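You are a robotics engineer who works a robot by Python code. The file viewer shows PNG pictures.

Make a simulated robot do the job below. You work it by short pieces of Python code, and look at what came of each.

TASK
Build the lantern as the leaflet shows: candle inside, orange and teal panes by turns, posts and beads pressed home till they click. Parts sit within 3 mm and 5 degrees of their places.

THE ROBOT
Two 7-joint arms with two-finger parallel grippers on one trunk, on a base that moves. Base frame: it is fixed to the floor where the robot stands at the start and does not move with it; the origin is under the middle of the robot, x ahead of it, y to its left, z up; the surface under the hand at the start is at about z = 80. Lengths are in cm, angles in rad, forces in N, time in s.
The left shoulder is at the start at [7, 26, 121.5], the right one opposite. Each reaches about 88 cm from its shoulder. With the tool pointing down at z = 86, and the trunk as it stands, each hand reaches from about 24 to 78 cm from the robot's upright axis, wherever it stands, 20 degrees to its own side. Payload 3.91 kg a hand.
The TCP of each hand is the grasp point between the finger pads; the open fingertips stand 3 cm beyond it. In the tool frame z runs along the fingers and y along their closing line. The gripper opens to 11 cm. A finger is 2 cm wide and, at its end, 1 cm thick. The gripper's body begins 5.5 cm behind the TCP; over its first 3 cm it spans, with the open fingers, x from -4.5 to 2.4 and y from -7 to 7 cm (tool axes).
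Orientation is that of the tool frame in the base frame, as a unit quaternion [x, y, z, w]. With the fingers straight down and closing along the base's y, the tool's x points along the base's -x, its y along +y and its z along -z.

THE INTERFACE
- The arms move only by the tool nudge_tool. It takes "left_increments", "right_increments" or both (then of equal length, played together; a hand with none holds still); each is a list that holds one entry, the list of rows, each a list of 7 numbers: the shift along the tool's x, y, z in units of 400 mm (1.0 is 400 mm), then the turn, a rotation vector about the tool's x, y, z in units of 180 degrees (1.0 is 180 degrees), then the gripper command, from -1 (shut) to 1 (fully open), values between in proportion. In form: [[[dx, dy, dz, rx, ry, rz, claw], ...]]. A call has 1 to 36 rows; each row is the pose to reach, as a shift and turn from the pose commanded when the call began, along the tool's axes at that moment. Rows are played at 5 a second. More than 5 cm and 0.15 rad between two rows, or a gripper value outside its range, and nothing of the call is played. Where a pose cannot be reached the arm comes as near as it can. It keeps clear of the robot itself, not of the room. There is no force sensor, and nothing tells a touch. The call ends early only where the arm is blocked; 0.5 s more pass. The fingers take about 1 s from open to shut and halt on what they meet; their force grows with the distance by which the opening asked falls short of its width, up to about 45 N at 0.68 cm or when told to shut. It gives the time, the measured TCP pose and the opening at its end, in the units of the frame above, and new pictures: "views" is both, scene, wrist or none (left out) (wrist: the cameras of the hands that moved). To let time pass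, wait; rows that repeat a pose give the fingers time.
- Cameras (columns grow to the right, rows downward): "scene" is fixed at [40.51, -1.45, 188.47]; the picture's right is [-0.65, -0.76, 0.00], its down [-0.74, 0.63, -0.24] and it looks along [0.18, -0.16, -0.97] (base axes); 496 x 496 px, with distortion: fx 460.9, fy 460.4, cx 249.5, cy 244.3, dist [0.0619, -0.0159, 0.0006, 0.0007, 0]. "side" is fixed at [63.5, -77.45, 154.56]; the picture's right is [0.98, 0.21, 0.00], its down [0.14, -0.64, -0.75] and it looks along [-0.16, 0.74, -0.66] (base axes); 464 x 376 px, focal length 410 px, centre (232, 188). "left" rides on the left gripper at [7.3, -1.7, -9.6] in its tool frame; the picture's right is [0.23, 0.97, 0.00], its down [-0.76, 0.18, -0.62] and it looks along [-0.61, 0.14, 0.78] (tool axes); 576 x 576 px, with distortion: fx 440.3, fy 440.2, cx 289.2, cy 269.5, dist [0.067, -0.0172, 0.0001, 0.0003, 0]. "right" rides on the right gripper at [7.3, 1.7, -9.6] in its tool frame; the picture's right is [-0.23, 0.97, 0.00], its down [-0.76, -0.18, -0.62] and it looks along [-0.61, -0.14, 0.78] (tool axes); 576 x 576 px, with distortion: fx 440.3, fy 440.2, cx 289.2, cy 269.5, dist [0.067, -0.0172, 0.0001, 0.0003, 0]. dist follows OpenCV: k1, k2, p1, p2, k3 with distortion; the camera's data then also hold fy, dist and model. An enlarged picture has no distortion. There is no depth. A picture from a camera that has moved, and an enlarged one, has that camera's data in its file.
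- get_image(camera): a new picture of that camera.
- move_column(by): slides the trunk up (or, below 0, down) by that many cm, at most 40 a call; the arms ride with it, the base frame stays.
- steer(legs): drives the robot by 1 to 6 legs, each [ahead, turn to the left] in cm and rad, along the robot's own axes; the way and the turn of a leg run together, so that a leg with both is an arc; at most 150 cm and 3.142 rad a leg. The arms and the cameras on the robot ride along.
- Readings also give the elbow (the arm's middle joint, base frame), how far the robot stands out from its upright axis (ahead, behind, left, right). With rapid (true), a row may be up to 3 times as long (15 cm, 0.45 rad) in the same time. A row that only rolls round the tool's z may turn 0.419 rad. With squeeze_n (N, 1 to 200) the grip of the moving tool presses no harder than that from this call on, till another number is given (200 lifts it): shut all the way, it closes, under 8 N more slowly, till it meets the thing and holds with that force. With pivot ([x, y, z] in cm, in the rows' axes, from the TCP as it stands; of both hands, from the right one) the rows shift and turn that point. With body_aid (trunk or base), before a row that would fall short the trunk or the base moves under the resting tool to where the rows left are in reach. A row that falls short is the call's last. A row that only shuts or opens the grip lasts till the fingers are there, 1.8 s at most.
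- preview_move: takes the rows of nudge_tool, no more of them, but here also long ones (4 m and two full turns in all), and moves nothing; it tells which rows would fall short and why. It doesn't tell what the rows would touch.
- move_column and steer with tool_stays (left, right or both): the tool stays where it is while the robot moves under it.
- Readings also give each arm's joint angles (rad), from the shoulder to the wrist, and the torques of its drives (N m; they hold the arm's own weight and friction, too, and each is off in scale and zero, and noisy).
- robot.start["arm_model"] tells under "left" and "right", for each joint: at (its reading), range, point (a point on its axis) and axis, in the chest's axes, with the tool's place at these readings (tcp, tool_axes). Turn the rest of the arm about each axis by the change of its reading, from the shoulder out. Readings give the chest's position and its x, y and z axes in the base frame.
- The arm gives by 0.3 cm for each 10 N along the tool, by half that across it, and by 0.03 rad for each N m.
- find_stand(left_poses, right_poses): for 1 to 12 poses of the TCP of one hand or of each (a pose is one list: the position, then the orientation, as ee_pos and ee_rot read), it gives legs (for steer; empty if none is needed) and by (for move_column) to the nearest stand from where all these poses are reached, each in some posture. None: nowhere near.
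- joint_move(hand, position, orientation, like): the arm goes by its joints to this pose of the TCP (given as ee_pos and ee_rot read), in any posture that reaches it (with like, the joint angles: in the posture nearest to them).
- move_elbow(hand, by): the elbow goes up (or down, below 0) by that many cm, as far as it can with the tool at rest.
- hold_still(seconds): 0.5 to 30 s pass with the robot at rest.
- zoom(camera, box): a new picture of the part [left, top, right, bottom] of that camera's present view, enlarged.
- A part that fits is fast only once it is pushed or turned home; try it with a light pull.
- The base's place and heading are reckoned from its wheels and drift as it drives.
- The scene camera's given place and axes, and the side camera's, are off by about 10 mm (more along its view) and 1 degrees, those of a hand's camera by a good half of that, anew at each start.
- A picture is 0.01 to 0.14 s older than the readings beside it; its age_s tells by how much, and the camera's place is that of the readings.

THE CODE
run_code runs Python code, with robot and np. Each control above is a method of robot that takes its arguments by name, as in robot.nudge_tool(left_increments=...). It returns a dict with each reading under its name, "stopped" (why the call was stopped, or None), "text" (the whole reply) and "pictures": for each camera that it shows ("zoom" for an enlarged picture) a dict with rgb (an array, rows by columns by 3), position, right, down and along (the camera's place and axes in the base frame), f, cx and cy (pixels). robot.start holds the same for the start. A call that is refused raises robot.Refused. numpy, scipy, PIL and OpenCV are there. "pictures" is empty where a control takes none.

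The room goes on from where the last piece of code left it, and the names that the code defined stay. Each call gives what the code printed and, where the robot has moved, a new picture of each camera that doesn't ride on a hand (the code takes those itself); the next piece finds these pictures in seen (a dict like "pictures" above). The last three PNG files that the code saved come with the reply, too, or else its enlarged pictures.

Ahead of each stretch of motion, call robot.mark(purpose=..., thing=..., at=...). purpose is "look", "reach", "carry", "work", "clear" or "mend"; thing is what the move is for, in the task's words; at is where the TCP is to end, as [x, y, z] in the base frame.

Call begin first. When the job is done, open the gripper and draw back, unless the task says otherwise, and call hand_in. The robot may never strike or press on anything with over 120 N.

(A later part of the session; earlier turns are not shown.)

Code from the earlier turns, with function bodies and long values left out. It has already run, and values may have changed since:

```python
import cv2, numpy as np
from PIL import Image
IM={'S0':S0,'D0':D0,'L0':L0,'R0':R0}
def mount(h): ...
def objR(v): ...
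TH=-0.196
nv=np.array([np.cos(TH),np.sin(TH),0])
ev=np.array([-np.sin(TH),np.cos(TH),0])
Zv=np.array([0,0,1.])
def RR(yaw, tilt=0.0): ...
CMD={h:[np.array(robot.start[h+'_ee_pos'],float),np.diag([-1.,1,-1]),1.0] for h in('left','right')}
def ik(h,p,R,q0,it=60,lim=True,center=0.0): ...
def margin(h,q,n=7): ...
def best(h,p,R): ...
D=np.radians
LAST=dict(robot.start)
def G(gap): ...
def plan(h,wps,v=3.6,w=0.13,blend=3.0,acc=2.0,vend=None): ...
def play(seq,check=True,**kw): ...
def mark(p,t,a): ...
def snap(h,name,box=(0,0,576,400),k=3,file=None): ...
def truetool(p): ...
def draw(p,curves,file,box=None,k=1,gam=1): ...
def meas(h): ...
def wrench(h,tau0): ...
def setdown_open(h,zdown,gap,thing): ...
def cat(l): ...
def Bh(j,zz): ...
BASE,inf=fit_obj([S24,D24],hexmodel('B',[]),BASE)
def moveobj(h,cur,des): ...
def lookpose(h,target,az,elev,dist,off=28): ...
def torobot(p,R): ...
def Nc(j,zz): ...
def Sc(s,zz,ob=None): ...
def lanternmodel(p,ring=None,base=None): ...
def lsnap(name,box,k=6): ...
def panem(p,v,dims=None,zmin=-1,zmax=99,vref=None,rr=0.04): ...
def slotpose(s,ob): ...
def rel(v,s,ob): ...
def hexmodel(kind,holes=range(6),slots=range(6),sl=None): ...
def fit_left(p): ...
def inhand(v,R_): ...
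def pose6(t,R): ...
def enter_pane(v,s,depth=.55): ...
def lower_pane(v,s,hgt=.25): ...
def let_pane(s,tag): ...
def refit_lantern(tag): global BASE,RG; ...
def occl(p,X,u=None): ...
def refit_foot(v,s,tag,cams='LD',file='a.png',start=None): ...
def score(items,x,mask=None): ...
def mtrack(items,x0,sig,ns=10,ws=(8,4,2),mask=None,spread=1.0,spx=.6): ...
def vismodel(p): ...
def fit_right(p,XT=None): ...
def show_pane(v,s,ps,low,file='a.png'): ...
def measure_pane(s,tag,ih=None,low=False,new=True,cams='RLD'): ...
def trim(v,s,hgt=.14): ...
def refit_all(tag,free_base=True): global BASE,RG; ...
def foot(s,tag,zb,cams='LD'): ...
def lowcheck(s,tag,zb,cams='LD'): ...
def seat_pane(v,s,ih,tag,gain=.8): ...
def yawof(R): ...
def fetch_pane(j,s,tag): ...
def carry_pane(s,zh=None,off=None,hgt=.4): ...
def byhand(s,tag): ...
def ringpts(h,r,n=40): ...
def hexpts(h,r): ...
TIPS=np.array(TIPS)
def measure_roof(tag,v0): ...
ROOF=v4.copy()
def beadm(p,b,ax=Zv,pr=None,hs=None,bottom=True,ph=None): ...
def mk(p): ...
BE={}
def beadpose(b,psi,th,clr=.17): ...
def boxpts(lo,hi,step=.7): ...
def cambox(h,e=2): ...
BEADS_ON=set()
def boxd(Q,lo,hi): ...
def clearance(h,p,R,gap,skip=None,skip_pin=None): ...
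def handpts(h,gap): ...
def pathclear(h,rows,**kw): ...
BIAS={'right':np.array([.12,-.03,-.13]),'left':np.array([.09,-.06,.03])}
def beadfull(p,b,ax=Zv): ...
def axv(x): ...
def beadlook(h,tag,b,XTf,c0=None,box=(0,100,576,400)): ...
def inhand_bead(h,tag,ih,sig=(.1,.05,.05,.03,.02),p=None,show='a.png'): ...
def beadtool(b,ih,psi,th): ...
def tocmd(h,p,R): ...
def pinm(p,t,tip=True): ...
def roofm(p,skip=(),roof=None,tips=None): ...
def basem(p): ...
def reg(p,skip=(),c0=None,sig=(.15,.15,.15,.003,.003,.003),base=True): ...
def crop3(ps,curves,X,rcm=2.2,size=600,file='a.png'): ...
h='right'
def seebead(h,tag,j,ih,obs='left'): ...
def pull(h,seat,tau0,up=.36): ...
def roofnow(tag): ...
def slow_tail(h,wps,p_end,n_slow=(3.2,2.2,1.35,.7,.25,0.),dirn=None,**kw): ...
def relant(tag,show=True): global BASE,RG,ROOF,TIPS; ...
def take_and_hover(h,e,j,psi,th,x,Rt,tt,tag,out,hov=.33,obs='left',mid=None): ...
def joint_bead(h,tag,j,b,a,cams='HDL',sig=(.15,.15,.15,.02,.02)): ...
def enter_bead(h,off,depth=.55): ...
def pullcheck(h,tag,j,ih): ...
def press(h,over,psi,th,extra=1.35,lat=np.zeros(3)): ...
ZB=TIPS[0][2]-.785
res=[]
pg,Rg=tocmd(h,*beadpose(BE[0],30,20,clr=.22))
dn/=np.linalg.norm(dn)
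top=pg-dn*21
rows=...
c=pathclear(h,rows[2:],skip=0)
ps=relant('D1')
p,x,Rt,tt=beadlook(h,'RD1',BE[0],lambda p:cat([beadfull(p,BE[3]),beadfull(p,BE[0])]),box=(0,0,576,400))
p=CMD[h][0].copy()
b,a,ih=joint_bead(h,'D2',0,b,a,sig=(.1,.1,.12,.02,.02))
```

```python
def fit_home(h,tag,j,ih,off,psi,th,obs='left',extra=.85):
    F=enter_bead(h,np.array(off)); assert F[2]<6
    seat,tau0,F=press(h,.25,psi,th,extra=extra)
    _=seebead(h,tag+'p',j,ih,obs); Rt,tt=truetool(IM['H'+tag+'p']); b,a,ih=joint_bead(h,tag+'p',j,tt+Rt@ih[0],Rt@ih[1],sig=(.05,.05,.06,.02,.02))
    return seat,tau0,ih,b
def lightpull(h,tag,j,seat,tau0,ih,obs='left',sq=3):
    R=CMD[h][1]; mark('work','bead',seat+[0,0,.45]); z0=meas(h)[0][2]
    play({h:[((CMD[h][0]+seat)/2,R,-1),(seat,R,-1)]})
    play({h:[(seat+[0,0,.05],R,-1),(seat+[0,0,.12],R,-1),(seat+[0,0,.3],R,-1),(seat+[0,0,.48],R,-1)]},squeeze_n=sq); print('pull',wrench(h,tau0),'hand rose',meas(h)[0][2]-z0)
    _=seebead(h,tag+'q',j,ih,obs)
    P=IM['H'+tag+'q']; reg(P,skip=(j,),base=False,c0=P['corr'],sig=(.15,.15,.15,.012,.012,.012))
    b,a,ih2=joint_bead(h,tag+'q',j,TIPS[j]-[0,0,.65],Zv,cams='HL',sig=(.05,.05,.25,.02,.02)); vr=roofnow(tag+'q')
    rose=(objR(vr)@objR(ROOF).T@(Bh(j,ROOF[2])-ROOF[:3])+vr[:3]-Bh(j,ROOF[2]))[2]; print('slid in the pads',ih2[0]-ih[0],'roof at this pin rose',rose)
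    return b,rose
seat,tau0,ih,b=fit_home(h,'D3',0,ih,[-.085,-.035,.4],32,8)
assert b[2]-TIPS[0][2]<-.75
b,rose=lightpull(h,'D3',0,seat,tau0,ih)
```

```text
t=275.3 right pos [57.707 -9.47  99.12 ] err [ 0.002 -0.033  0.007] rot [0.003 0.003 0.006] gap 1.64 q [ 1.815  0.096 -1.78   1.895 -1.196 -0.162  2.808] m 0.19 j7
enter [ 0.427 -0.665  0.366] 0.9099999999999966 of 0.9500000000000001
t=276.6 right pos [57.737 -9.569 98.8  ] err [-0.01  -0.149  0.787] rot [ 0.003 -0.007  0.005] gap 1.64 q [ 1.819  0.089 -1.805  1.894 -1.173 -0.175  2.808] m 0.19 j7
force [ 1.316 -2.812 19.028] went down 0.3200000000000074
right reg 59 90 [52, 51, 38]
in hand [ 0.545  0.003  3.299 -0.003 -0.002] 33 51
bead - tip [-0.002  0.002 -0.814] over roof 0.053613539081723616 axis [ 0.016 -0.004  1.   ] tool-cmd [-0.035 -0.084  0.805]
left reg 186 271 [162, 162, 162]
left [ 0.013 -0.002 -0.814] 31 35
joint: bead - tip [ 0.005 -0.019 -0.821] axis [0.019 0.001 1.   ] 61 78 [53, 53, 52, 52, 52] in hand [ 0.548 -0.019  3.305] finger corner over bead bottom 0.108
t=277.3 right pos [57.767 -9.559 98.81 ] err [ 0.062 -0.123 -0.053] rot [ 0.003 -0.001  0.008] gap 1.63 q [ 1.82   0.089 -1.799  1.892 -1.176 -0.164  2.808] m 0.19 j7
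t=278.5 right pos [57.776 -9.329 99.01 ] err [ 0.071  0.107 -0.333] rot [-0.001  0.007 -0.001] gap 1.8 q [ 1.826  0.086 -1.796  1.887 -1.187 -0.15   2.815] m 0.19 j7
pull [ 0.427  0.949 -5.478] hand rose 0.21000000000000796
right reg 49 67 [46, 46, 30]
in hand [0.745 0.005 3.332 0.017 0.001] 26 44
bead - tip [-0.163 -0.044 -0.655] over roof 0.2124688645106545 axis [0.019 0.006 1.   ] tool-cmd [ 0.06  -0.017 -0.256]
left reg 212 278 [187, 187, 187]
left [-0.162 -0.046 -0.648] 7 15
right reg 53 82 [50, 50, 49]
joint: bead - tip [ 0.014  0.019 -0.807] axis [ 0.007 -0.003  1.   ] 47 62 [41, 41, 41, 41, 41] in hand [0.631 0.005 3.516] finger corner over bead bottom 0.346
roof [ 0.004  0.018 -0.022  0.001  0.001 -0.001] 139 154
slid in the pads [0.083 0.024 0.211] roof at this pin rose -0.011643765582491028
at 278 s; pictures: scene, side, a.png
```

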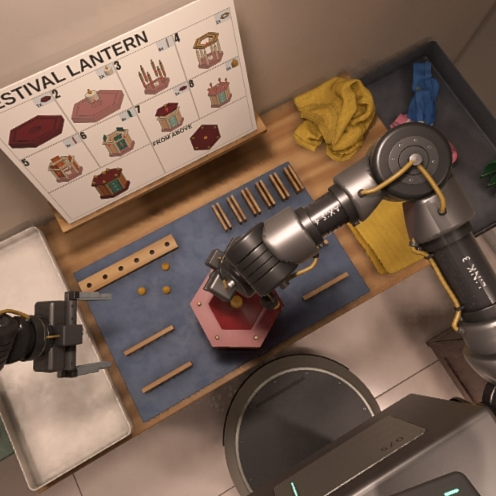

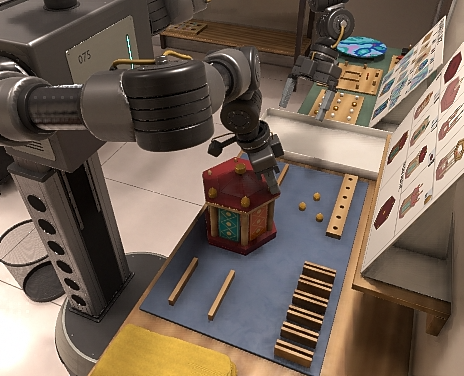

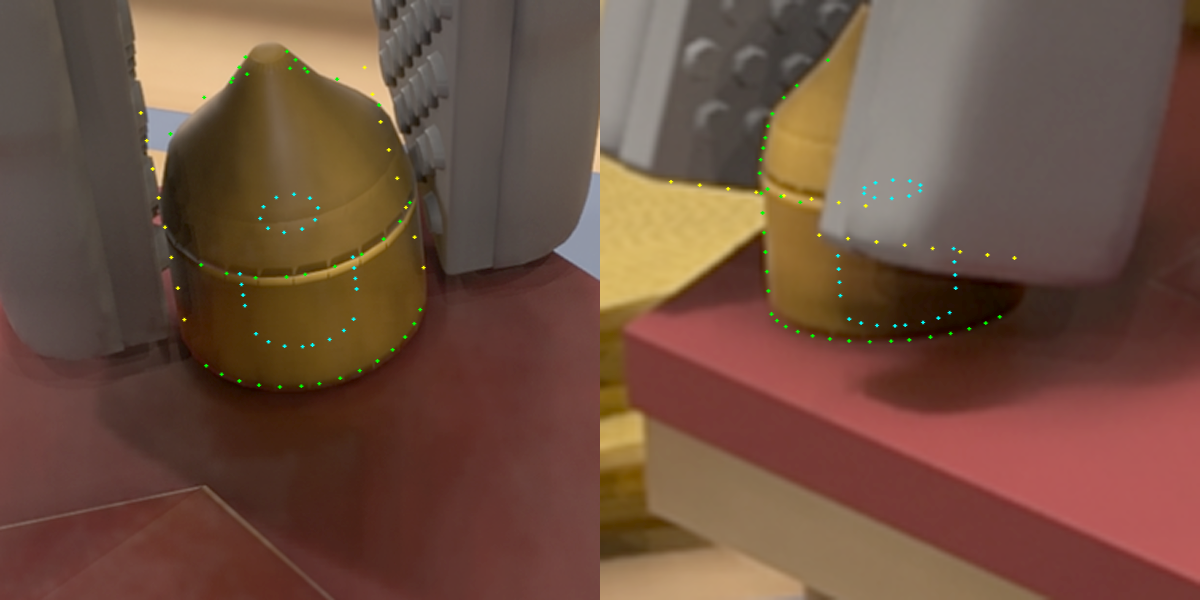

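```python
BEADS_ON.add(0)
def bestL(p,R):
    q0=np.array(LAST['left_joint angles']); q,e=ik('left',*torobot(p,R),q0,it=90,center=.3); return np.round(q,2),round(float(e),3),round(float(margin('left',q)[0]),2)
print(LAST['left_joint angles'])
for e in(3,4,5):
    for psi in(-30,-60,-90,-120,-150,-180):
        pg_,Rg_=beadpose(BE[e],psi,0,clr=.2); c=pathclear('left',[(pg_+[0,0,t],Rg_,G(4.0)) for t in np.arange(0,19,1.5)],skip=e)
        print(e,psi,{k:c[k][0] for k in('roof','beads','shelf','leaflet','racks')},bestL(pg_,Rg_)[1:])
for j,ps_ in((1,(-120,-90)),(2,(-60,-90)),(3,(-180,-150,-30))):
    for psi in ps_:
        pg_,Rg_=beadpose(np.r_[TIPS[j][:2],ZB],psi,0,clr=.2); c=clearance('left',pg_,Rg_,3.2,skip_pin=j); print('pin',j,psi,{k:round(float(c[k]),2) for k in('pyr','knob','pins')},bestL(pg_,Rg_))
Ro=RR(TH+D(90),D(34)); Rm,tm=mount('right')
for dist in(36,42):
    cpos=np.r_[BASE[:2]-dist*ev[:2],96+dist*np.tan(D(20))]; po=cpos-Ro@tm
    q=(Ro@Rm).T@(np.r_[BASE[:2],96]-cpos); print(po,q[:2]/q[2]*440+[289,270],best('right',*torobot(po,Ro)))
```

```text
[1.894, 0.887, -1.869, 1.787, -1.073, 0.654, 0.546]
3 -30 {'roof': 3.39, 'beads': 3.81, 'shelf': 5.29, 'leaflet': 6.19, 'racks': 0.28} (0.0, 0.38)
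3 -60 {'roof': 6.25, 'beads': 2.62, 'shelf': 4.12, 'leaflet': 5.02, 'racks': -0.46} (0.0, 0.39)
3 -90 {'roof': 5.74, 'beads': 1.41, 'shelf': 4.64, 'leaflet': 5.54, 'racks': -0.36} (0.0, 0.39)
3 -120 {'roof': 6.93, 'beads': 1.5, 'shelf': 4.17, 'leaflet': 5.07, 'racks': -0.46} (0.0, 0.39)
3 -150 {'roof': 7.45, 'beads': 1.71, 'shelf': 1.08, 'leaflet': 1.98, 'racks': 0.28} (0.0, 0.39)
3 -180 {'roof': 6.9, 'beads': 3.15, 'shelf': -0.78, 'leaflet': -0.05, 'racks': 1.64} (0.0, 0.39)
4 -30 {'roof': 2.53, 'beads': 1.64, 'shelf': 10.39, 'leaflet': 11.29, 'racks': 5.24} (0.0, 0.4)
4 -60 {'roof': 3.0, 'beads': 1.71, 'shelf': 9.22, 'leaflet': 10.12, 'racks': 4.45} (0.0, 0.41)
4 -90 {'roof': 2.49, 'beads': 1.41, 'shelf': 9.74, 'leaflet': 10.64, 'racks': 4.57} (0.0, 0.41)
4 -120 {'roof': 3.68, 'beads': 1.5, 'shelf': 9.27, 'leaflet': 10.17, 'racks': 4.45} (0.0, 0.41)
4 -150 {'roof': 4.2, 'beads': 1.71, 'shelf': 6.18, 'leaflet': 7.08, 'racks': 5.24} (0.0, 0.41)
4 -180 {'roof': 3.64, 'beads': 1.55, 'shelf': 4.15, 'leaflet': 5.05, 'racks': 6.74} (0.0, 0.41)
5 -30 {'roof': 7.34, 'beads': 1.64, 'shelf': 7.8, 'leaflet': 8.7, 'racks': 2.79} (0.0, 0.4)
5 -60 {'roof': 7.81, 'beads': 1.71, 'shelf': 6.63, 'leaflet': 7.53, 'racks': 2.05} (0.0, 0.4)
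5 -90 {'roof': 7.3, 'beads': 3.15, 'shelf': 7.15, 'leaflet': 8.05, 'racks': 2.15} (0.0, 0.4)
5 -120 {'roof': 8.48, 'beads': 3.82, 'shelf': 6.68, 'leaflet': 7.58, 'racks': 2.05} (0.0, 0.4)
5 -150 {'roof': 9.01, 'beads': 2.86, 'shelf': 3.59, 'leaflet': 4.49, 'racks': 2.79} (0.0, 0.41)
5 -180 {'roof': 8.45, 'beads': 1.55, 'shelf': 1.56, 'leaflet': 2.46, 'racks': 4.15} (0.0, 0.41)
pin 1 -120 {'pyr': 1.54, 'knob': 4.49, 'pins': 3.62} (array([ 2.02,  0.14, -2.08,  1.93, -1.01,  0.27,  1.23]), 0.0, 0.45)
pin 1 -90 {'pyr': 0.66, 'knob': 4.27, 'pins': 4.6} (array([ 2.02,  0.14, -2.08,  1.93, -1.01,  0.27,  1.75]), 0.0, 0.45)
pin 2 -60 {'pyr': 1.53, 'knob': 4.49, 'pins': 4.43} (array([ 2.05,  0.13, -2.02,  2.21, -0.99,  0.17,  2.54]), 0.0, 0.31)
pin 2 -90 {'pyr': 0.65, 'knob': 4.25, 'pins': 4.57} (array([ 2.05,  0.13, -2.03,  2.21, -0.98,  0.17,  2.02]), 0.0, 0.31)
pin 3 -180 {'pyr': 1.49, 'knob': 5.38, 'pins': 3.63} (array([ 2.05, -0.06, -1.95,  2.18, -0.98,  0.18,  0.63]), 0.0, 0.34)
pin 3 -150 {'pyr': 0.6, 'knob': 4.2, 'pins': 3.78} (array([ 2.05, -0.06, -1.95,  2.18, -0.98,  0.18,  1.15]), 0.0, 0.34)
pin 3 -30 {'pyr': 0.63, 'knob': 4.22, 'pins': 4.54} (array([ 1.9 , -0.02, -1.77,  2.17, -1.22,  0.16,  3.  ]), 6.808, 0.0)
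[ 47.721 -32.346 105.271] [348.252 245.202] (array([ 1.963,  1.012, -1.887,  2.153, -0.897,  0.402,  1.288]), np.float64(1.3002542844133089e-05))
[ 46.552 -38.231 107.455] [348.252 245.202] (array([ 2.075,  1.123, -1.94 ,  2.081, -0.999,  0.544,  1.133]), np.float64(4.106960810889168e-06))
at 278 s; pictures: none, as the robot has not moved
```

```python
po,Ro=lookpose('right',np.r_[BASE[:2],96],TH+D(90),D(20),42); print(po,best('right',*torobot(po,Ro)))
p=CMD['right'][0].copy(); mark('clear','bead',po)
play({'right':[(p-[0,0,.2],CMD['right'][1],G(3.3))]},squeeze_n=200); p=CMD['right'][0].copy()
rr=plan('right',[(p+[0,0,5],None,None),(np.r_[(p[:2]*.55+po[:2]*.45),106.5],None if False else RR(TH+D(65),D(28)),G(7)),(po,Ro,1.)],blend=3,acc=1.5,v=3.4,w=.14)
print(len(rr),pathclear('right',rr[2:]))
h='left'; BIAS['left']=np.array([.09,-.06,.0])
pg,Rg=tocmd(h,*beadpose(BE[5],-120,0,clr=.24)); pl=CMD[h][0].copy()
rl=slow_tail(h,[(pg+[0,0,13]-nv*.5,Rg,G(4.2))],pg,dirn=-Zv,blend=3,acc=1.2,v=3.0,w=.14)
rl=[(pl,CMD[h][1],CMD[h][2])]*2+rl
print(len(rl),pathclear(h,rl,skip=5))
mark('reach','bead',pg)
play({'right':rr,'left':rl})
RO=snap('right','RO',(0,0,576,576),2); Image.fromarray(RO['rgb'][::-1,::-1]).save('b.png')
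p,x,Rt,tt=beadlook(h,'LE1',BE[5],lambda p:cat([beadfull(p,BE[k]) for k in(3,4,5)]),box=(0,0,576,400))
```

```text
[ 45.498 -34.861 108.278] (array([ 1.988,  1.175, -1.848,  2.162, -0.878,  0.543,  0.998]), np.float64(2.6112504892652206e-05))
t=278.8 right pos [57.816 -9.319 99.06 ] err [ 0.111  0.118 -0.083] rot [ 0.002  0.003 -0.003] gap 3.28 q [ 1.824  0.089 -1.794  1.892 -1.182 -0.159  2.817] m 0.18 j7
14 {'roof': (5.51, 0), 'body': (6.91, 0), 'pyr': (4.63, 0), 'knob': (3.61, 1), 'pins': (3.39, 0), 'beads': (9.0, 0), 'shelf': (18.22, 0), 'leaflet': (18.68, 0), 'racks': (20.08, 0)}
17 {'roof': (8.34, 9), 'body': (9.25, 10), 'pyr': (11.55, 9), 'knob': (16.71, 8), 'pins': (10.11, 9), 'beads': (3.83, 16), 'shelf': (6.78, 10), 'leaflet': (7.77, 9), 'racks': (2.07, 14)}
t=282.6 right pos [ 45.717 -34.882 108.26 ] err [ 0.218 -0.021 -0.018] rot [ 0.004  0.001 -0.002] gap 10.88 q [ 1.852  1.185 -1.655  2.164 -0.963  0.539  0.998] m 0.35 j4
t=282.6 left pos [69.169  6.17  84.21 ] err [ 0.094 -0.012  0.059] rot [-0.002 -0.001  0.003] gap 4.15 q [ 1.625  0.305 -2.098  1.415 -1.07   0.127  0.609] m 0.40 j5
cam 107 143 [89, 88, 86, 73, 73] [-0.037  0.124 -0.077 -0.002 -0.001  0.001]
tool [69.111  6.165 84.142] -cmd [ 0.036 -0.018 -0.008]
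bead [69.164  6.121 80.9    0.004 -0.002] 46 65 moved [-0.001 -0.001 -0.001] in tool [0.021 0.064 3.243]
at 283 s; pictures: scene, side, b.png, a.png
```

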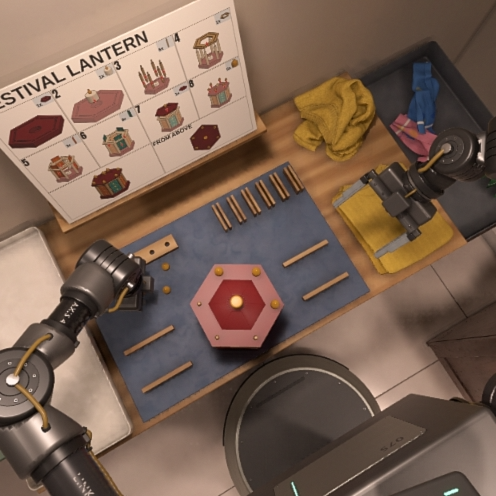

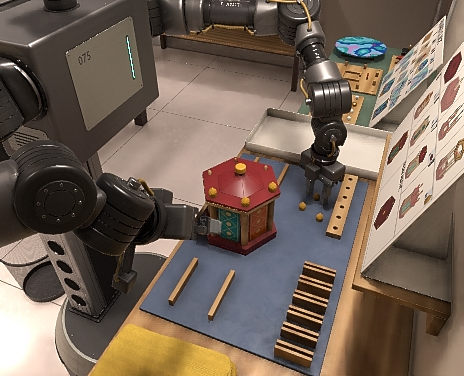

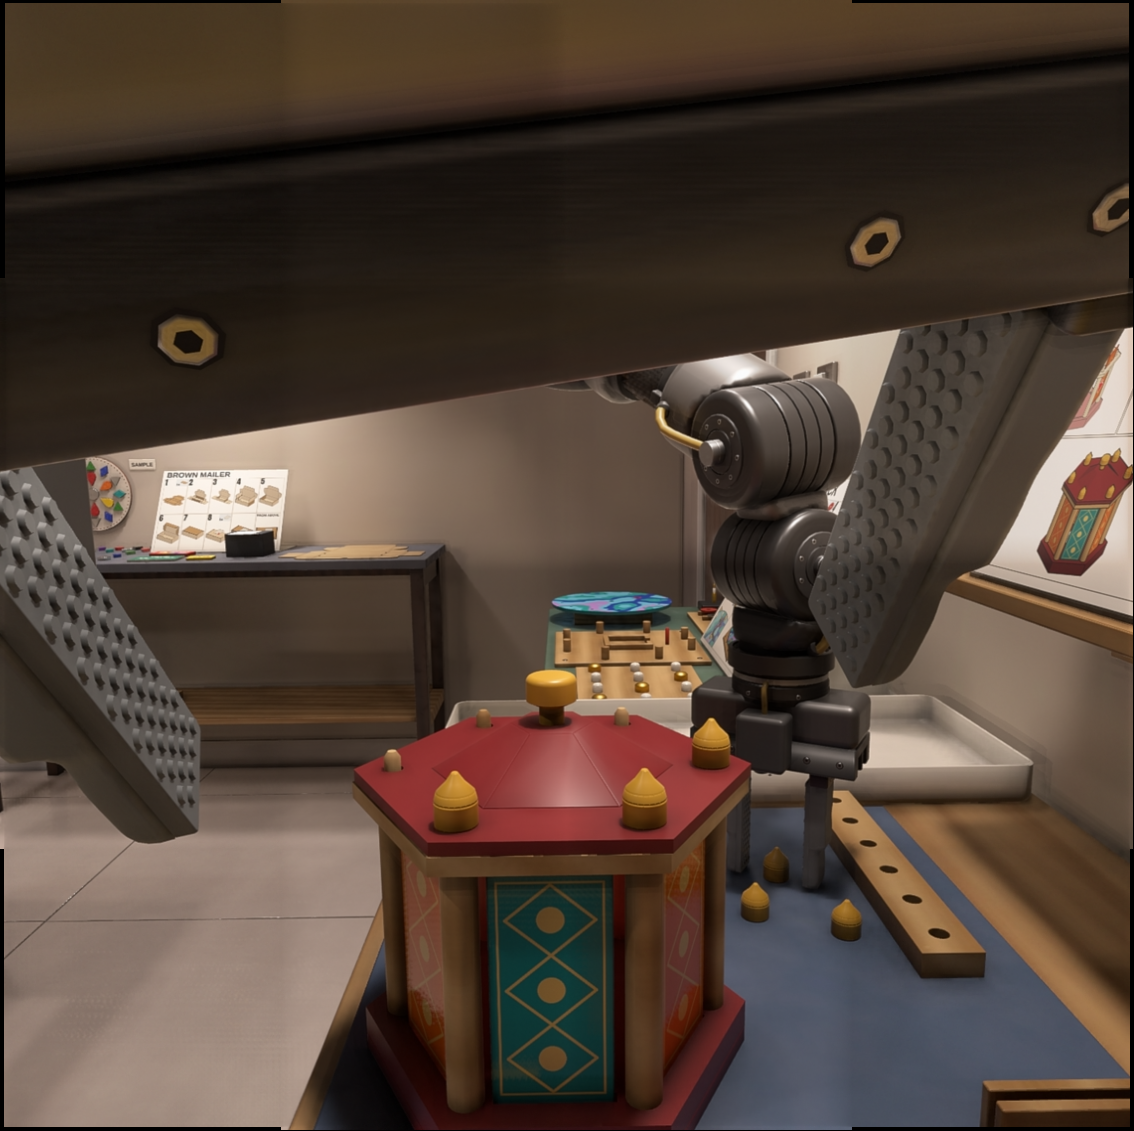

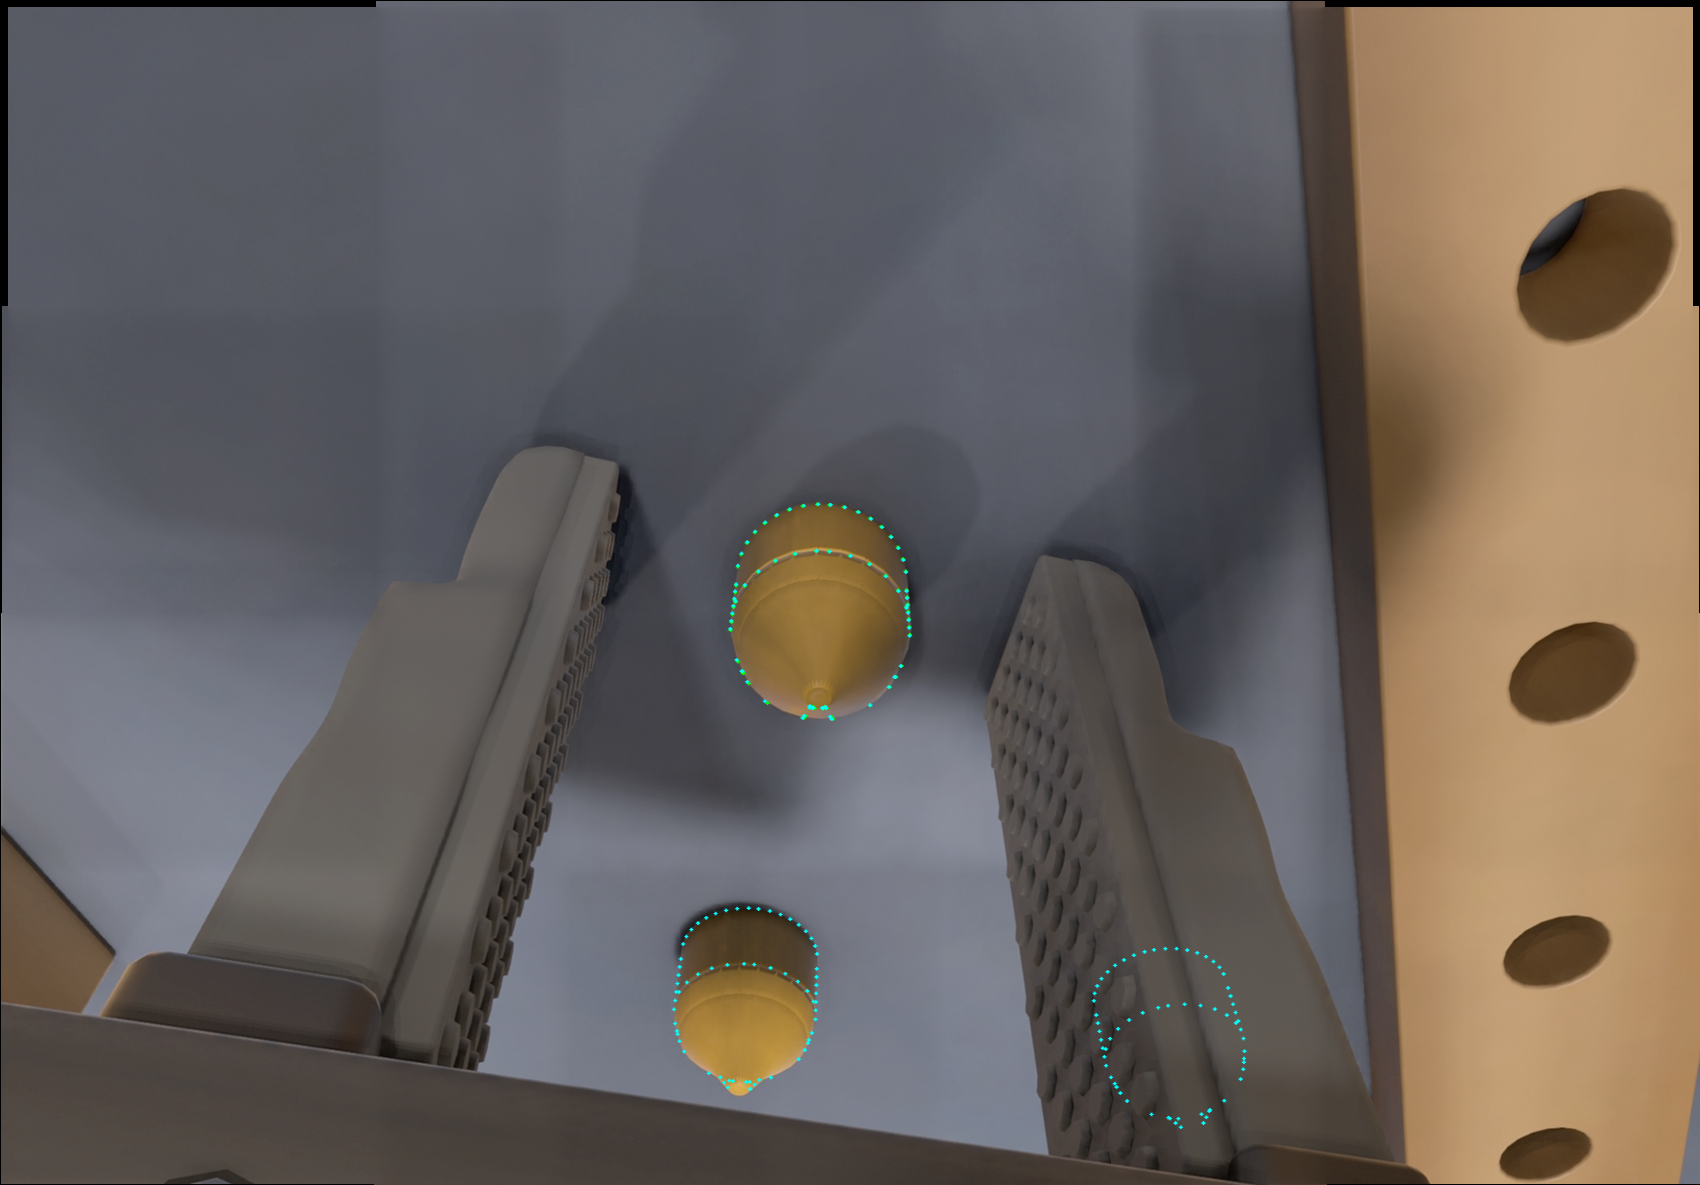

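```python
OBS=False; ps=relant('E1')
def osnap(name):
    O=snap('right',name,(168,0,408,260),5)
    global OC0
    reg(O,c0=OC0,sig=(.15,.15,.15,.003,.003,.003) if OC0 is None else (.08,.08,.08,.002,.002,.002),skip=SKIP); 
    if OC0 is None: OC0=O['corr'].copy()
    return O
OC0=None; SKIP=(); O=osnap('O1')
draw(O,[roofm(O)[0],basem(O)[0]],'c.png')
def seebead(h,tag,j,ih,obs='right'):
    global SKIP
    P=snap(h,'H'+tag,(0,0,576,400),3); Dd=snap('side','D'+tag,(190,130,290,260),6); reg(P,skip=(j,),base=False); Rt,tt=truetool(P)
    ih=inhand_bead(h,None,ih,p=P,show=None); b=tt+Rt@ih[0]; a=Rt@ih[1]; print('bead - tip',b-TIPS[j],'over roof',b[2]-ROOF[2],'axis',a,'tool-cmd',tt-CMD[h][0])
    SKIP=(j,); O=osnap('L'+tag)
    return b,a,ih
BIAS['left']=np.array([.07,-.04,.02])
b,a,ih=take_and_hover(h,5,1,-120,0,x,Rt,tt,'E2',np.zeros(3),obs='right')
b,a,ih=joint_bead(h,'E2',1,b,a,sig=(.1,.1,.12,.02,.02))
```

```text
lantern moved [0.003 0.01  0.001] roof on pins [ 0.001 -0.011  0.   ] 566 663
right reg 271 344 [227, 227, 226]
t=283.4 left pos [69.219  6.191 84.2  ] err [0.144 0.008 0.049] rot [-0.002 -0.001  0.004] gap 1.63 q [ 1.625  0.305 -2.098  1.414 -1.068  0.129  0.609] m 0.40 j5
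in hand [-0.013 -0.007  3.232 -0.015  0.001] 36 46
18 {'roof': (1.38, 17), 'body': (2.77, 17), 'pyr': (1.62, 17), 'knob': (5.3, 17), 'pins': (5.39, 17), 'beads': (3.8, 0), 'shelf': (6.78, 2), 'leaflet': (7.68, 3), 'racks': (3.89, 0)}
t=287.5 left pos [56.035 -2.087 99.92 ] err [ 0.19  -0.137  0.024] rot [-0.001 -0.001 -0.002] gap 1.63 q [ 1.927  0.211 -1.892  1.925 -1.199  0.25   1.185] m 0.27 j5
left reg 103 129 [88, 88, 88]
in hand [-0.005 -0.009  3.231 -0.007 -0.001] 39 47
bead - tip [ 0.03  -0.109  0.362] over roof 1.2297263217457584 axis [-0.005 -0.002  1.   ] tool-cmd [ 0.098 -0.147  0.05 ]
right reg 254 327 [217, 217, 216]
joint: bead - tip [ 0.038 -0.091  0.399] axis [-0.006 -0.002  1.   ] 90 110 [75, 74, 74, 74, 74] in hand [ 0.013 -0.015  3.194] finger corner over bead bottom 0.155
at 287 s; pictures: scene, side, c.png, b.png, a.png
```

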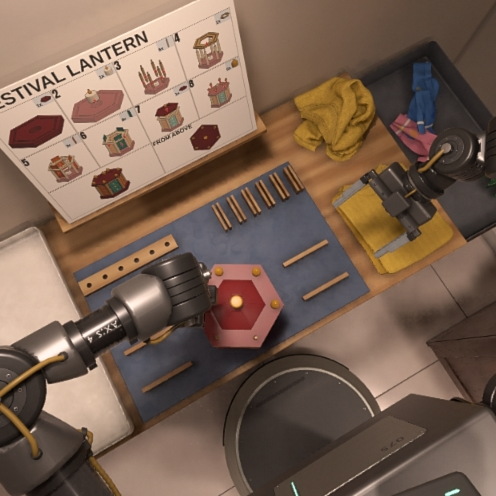

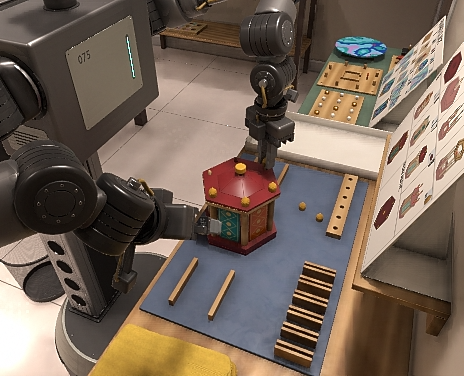

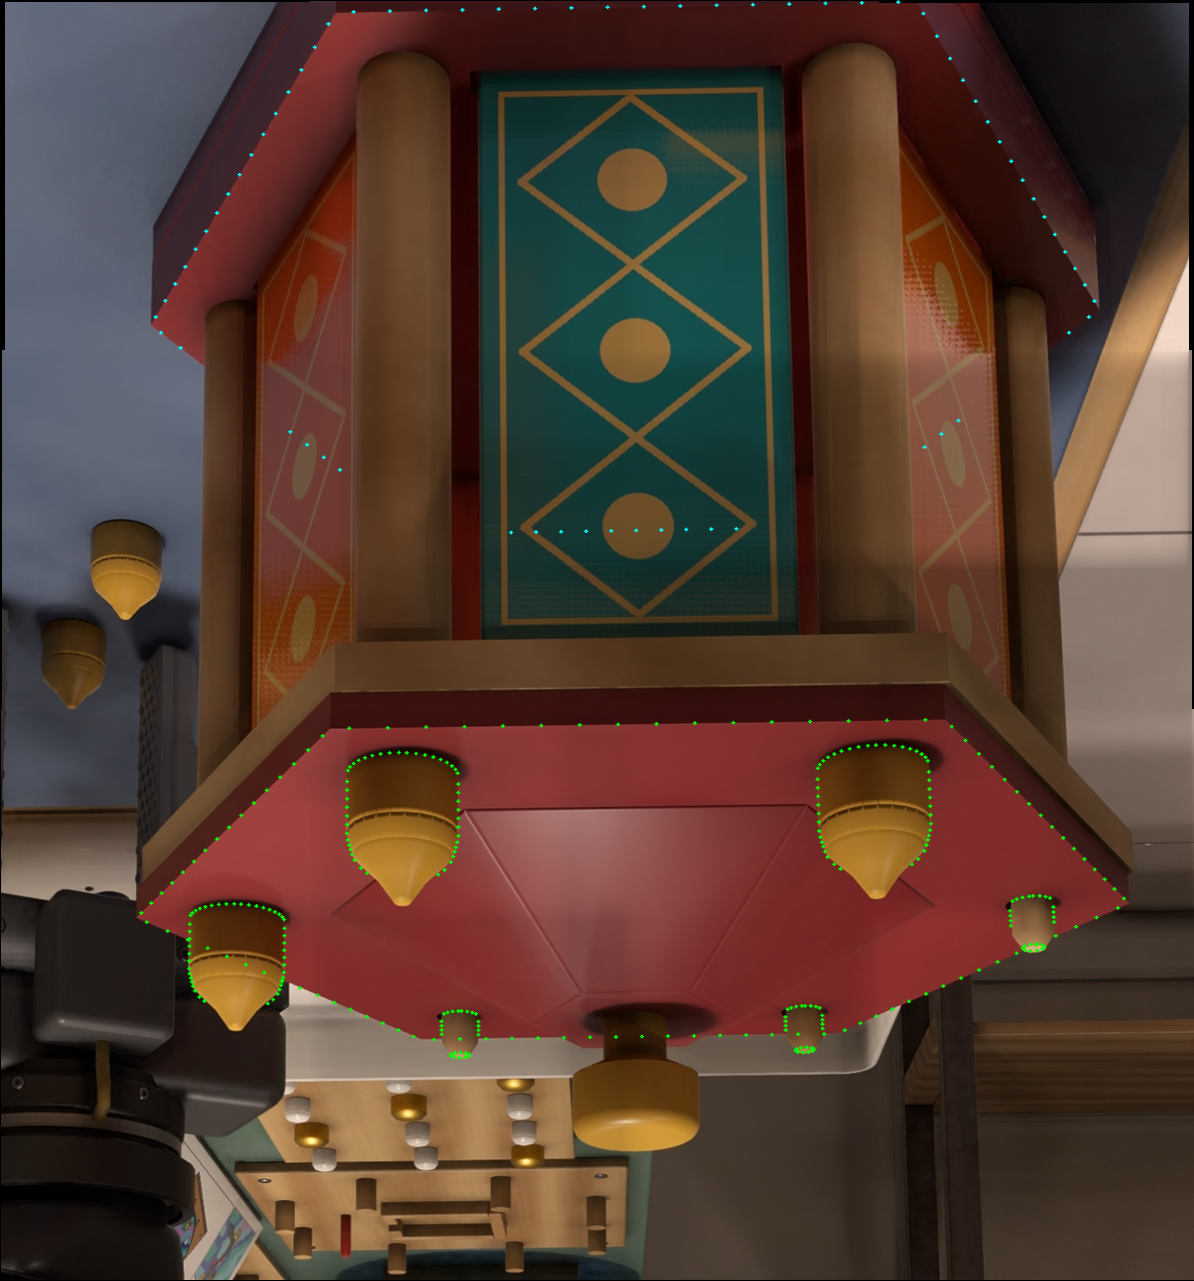

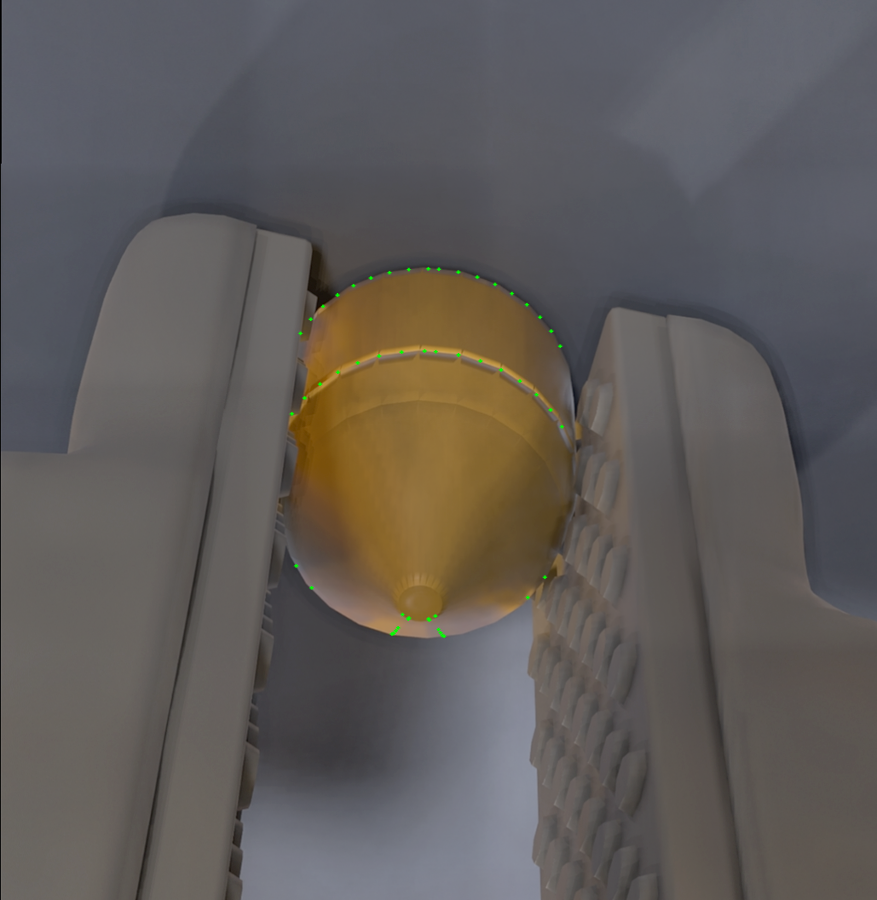

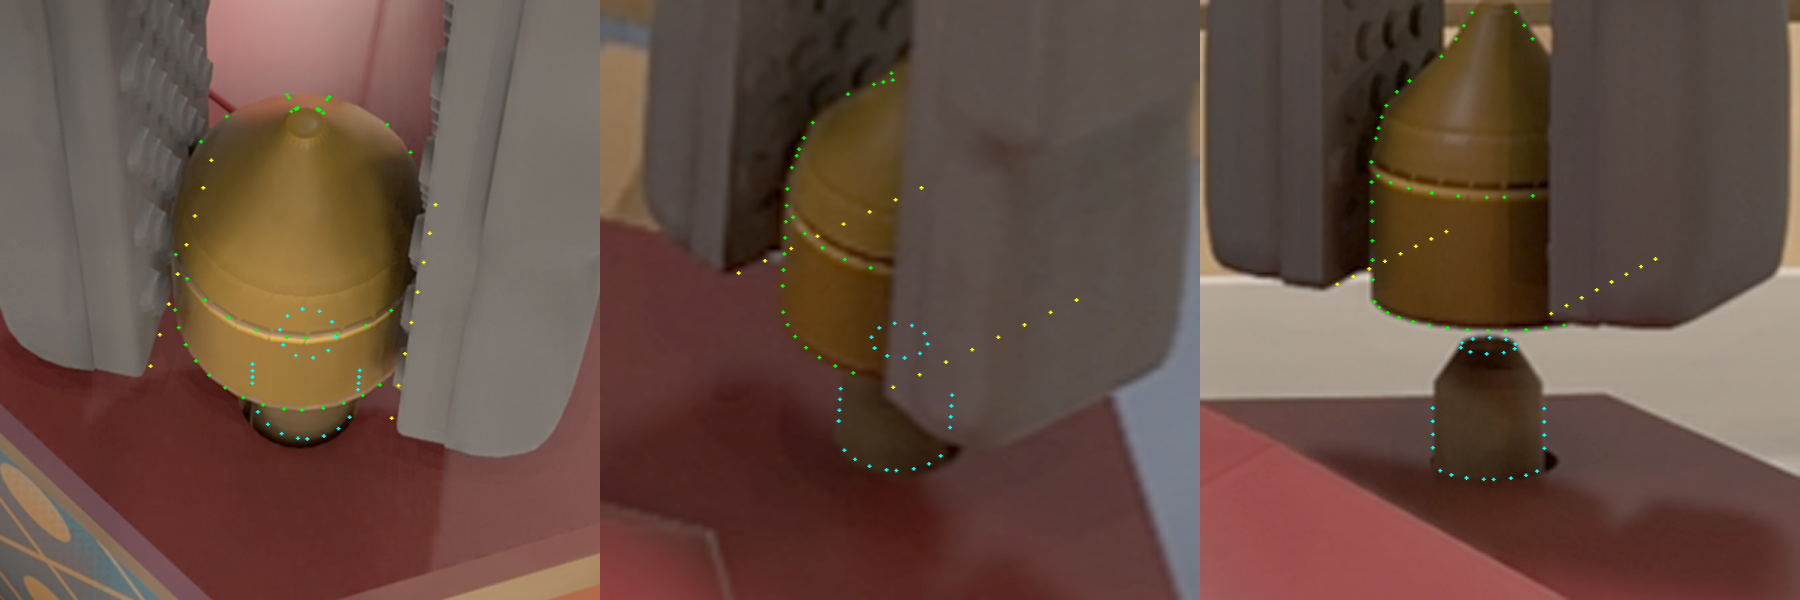

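```python
seat,tau0,ih,b=fit_home(h,'E3',1,ih,[.03,-.08,.4],-120,0,obs='right')
assert b[2]-TIPS[1][2]<-.75
b,rose=lightpull(h,'E3',1,seat,tau0,ih,obs='right')
```

```text
t=288.5 left pos [55.974 -1.937 99.01 ] err [ 0.159 -0.068  0.064] rot [-0.001 -0.001 -0.002] gap 1.63 q [ 1.908  0.213 -1.901  1.93  -1.194  0.227  1.183] m 0.27 j5
enter [ 0.411 -0.405 -0.805] 0.9099999999999966 of 0.9500000000000001
t=289.7 left pos [55.925 -2.017 98.77 ] err [ 0.11  -0.148  0.924] rot [-0.005 -0.005  0.   ] gap 1.63 q [ 1.901  0.213 -1.902  1.927 -1.192  0.213  1.182] m 0.27 j5
force [ 0.197  0.505 24.648] went down 0.2400000000000091
left reg 97 118 [82, 82, 82]
in hand [ 0.014 -0.008  3.193 -0.002  0.   ] 35 48
bead - tip [ 0.013 -0.006 -0.813] over roof 0.054631206092736306 axis [-0.012 -0.002  1.   ] tool-cmd [ 0.081 -0.133  0.888]
right reg 217 310 [193, 193, 193]
joint: bead - tip [ 0.009  0.01  -0.779] axis [0.003 0.005 1.   ] 83 100 [70, 70, 70, 70, 70] in hand [ 0.023 -0.021  3.158] finger corner over bead bottom 0.115
t=290.3 left pos [55.945 -2.027 98.77 ] err [ 0.13  -0.158  0.074] rot [-0.001  0.001 -0.   ] gap 1.63 q [ 1.902  0.213 -1.901  1.927 -1.196  0.222  1.18 ] m 0.27 j5
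t=291.5 left pos [55.964 -1.857 99.05 ] err [ 0.149  0.012 -0.126] rot [-0.004  0.002 -0.   ] gap 1.76 q [ 1.92   0.213 -1.915  1.93  -1.178  0.234  1.185] m 0.29 j5
pull [ 0.714 -1.448 -7.391] hand rose 0.28000000000000114
left reg 94 115 [80, 60, 59]
in hand [ 0.107 -0.035  3.172  0.01  -0.005] 38 45
bead - tip [ 0.074  0.122 -0.493] over roof 0.37423715802624713 axis [0.013 0.015 1.   ] tool-cmd [ 0.126 -0.093 -0.141]
right reg 220 310 [187, 187, 187]
left reg 98 116 [87, 87, 87]
joint: bead - tip [ 0.011  0.008 -0.776] axis [-0.008 -0.005  1.   ] 57 79 [49, 49, 48, 48, 48] in hand [-0.012 -0.019  3.448] finger corner over bead bottom 0.405
roof [-0.013  0.029 -0.007  0.003  0.001 -0.002] 168 173
slid in the pads [-0.035  0.002  0.29 ] roof at this pin rose 0.007739725621675575
at 292 s; pictures: scene, side, a.png
```

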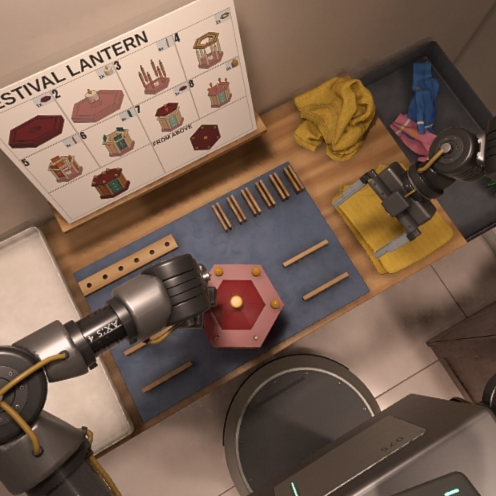

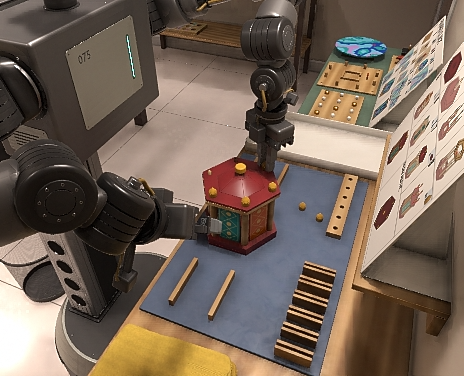

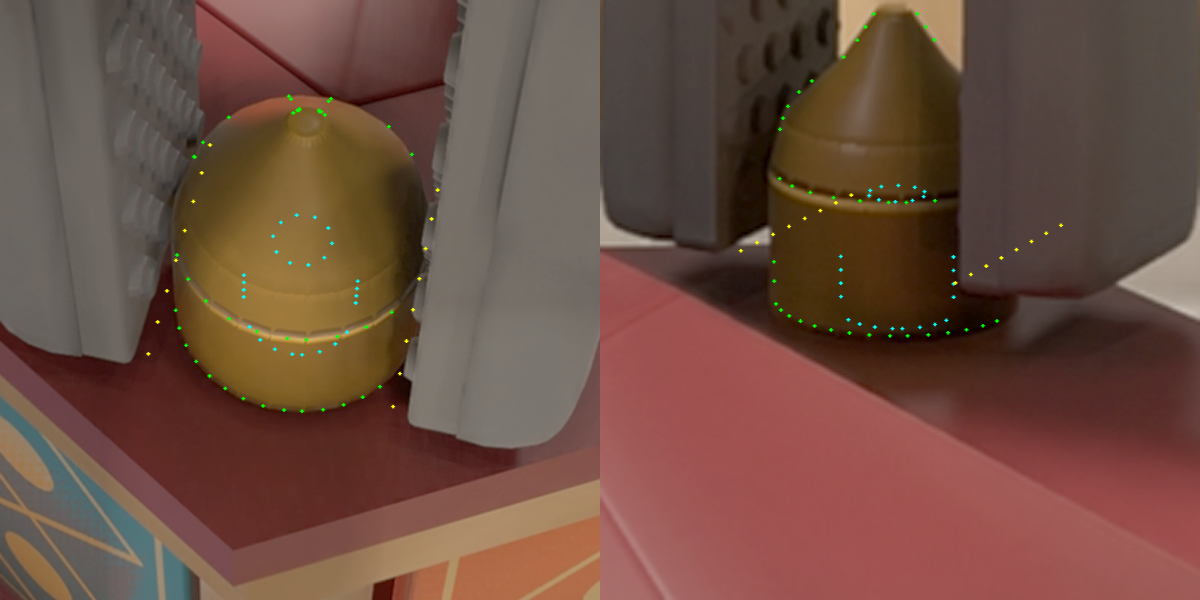

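```python
BEADS_ON.add(1)
for psi in(-10,-15,-20,-25):
    pg_,Rg_=beadpose(BE[3],psi,0,clr=.22); c=pathclear('left',[(pg_+[0,0,t],Rg_,G(3.7)) for t in np.arange(0,19,1.5)],skip=3); print(psi,{k:c[k][0] for k in('roof','pins','beads','shelf','racks')},bestL(pg_,Rg_))
def leave_and_reach(h,e,psi,gap,mid=None,minc=.9,clr=.25):
    p=CMD[h][0].copy(); R=CMD[h][1]; pg,Rg=tocmd(h,*beadpose(BE[e],psi,0,clr=clr))
    g0=CMD[h][2]; p0=CMD[h][0].copy(); CMD[h][0]=p-[0,0,.2]; CMD[h][2]=G(3.2)
    rows=slow_tail(h,[(p+[0,0,4],None,None)]+(mid or [])+[(np.r_[pg[:2],103.5],Rg,G(gap))],pg,dirn=-Zv,blend=3,acc=1.5,v=3.2,w=.14)
    CMD[h][0]=p0; CMD[h][2]=g0
    c=pathclear(h,rows[2:],skip=e); print(len(rows),c); assert min(v[0] for v in c.values())>minc
    mark('clear','bead',p+[0,0,4]); play({h:[(p-[0,0,.2],R,G(3.2))]},squeeze_n=200)
    mark('reach','bead',pg); play({h:rows})
leave_and_reach(h,3,-15,3.7)
ps=relant('F1')
p,x,Rt,tt=beadlook(h,'LF1',BE[3],lambda p:cat([beadfull(p,BE[k]) for k in(3,4)]),box=(0,0,576,400))
```

```text
-10 {'roof': 1.33, 'pins': 2.05, 'beads': 3.49, 'shelf': 5.51, 'racks': 1.16} (array([ 1.58,  0.09, -2.07,  1.14, -1.12,  0.2 ,  2.5 ]), 0.0, 0.35)
-15 {'roof': 1.68, 'pins': 2.41, 'beads': 3.66, 'shelf': 5.4, 'racks': 0.94} (array([ 1.58,  0.09, -2.08,  1.15, -1.1 ,  0.21,  2.42]), 0.0, 0.36)
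-20 {'roof': 2.12, 'pins': 3.06, 'beads': 3.83, 'shelf': 5.33, 'racks': 0.73} (array([ 1.59,  0.09, -2.09,  1.15, -1.1 ,  0.22,  2.34]), 0.0, 0.37)
-25 {'roof': 2.63, 'pins': 3.88, 'beads': 3.95, 'shelf': 5.3, 'racks': 0.53} (array([ 1.59,  0.08, -2.1 ,  1.15, -1.09,  0.22,  2.25]), 0.0, 0.38)
27 {'roof': (1.64, 24), 'body': (3.03, 24), 'pyr': (4.8, 24), 'knob': (5.91, 0), 'pins': (2.36, 21), 'beads': (3.58, 24), 'shelf': (5.48, 16), 'leaflet': (6.38, 14), 'racks': (1.02, 22)}
t=292.1 left pos [55.944 -1.867 99.04 ] err [0.129 0.002 0.064] rot [-0.002  0.003 -0.   ] gap 3.25 q [ 1.92   0.213 -1.915  1.93  -1.178  0.234  1.183] m 0.29 j5
t=298.0 left pos [70.253 -1.635 84.26 ] err [ 0.137 -0.061  0.12 ] rot [ 0.004 -0.001 -0.   ] gap 3.67 q [ 1.616  0.082 -2.138  1.185 -1.058  0.243  2.464] m 0.41 j5
lantern moved [0.002 0.036 0.003] roof on pins [0.002 0.003 0.   ] 579 687
cam 52 84 [44, 44, 44, 44, 44] [-0.067 -0.089 -0.052  0.     0.    -0.001]
tool [70.142 -1.693 84.211] -cmd [ 0.025 -0.119  0.071]
bead [70.171 -1.613 80.903  0.01   0.   ] 41 62 moved [-0.016  0.001  0.003] in tool [0.01  0.078 3.307]
at 298 s; pictures: scene, side, a.png
```

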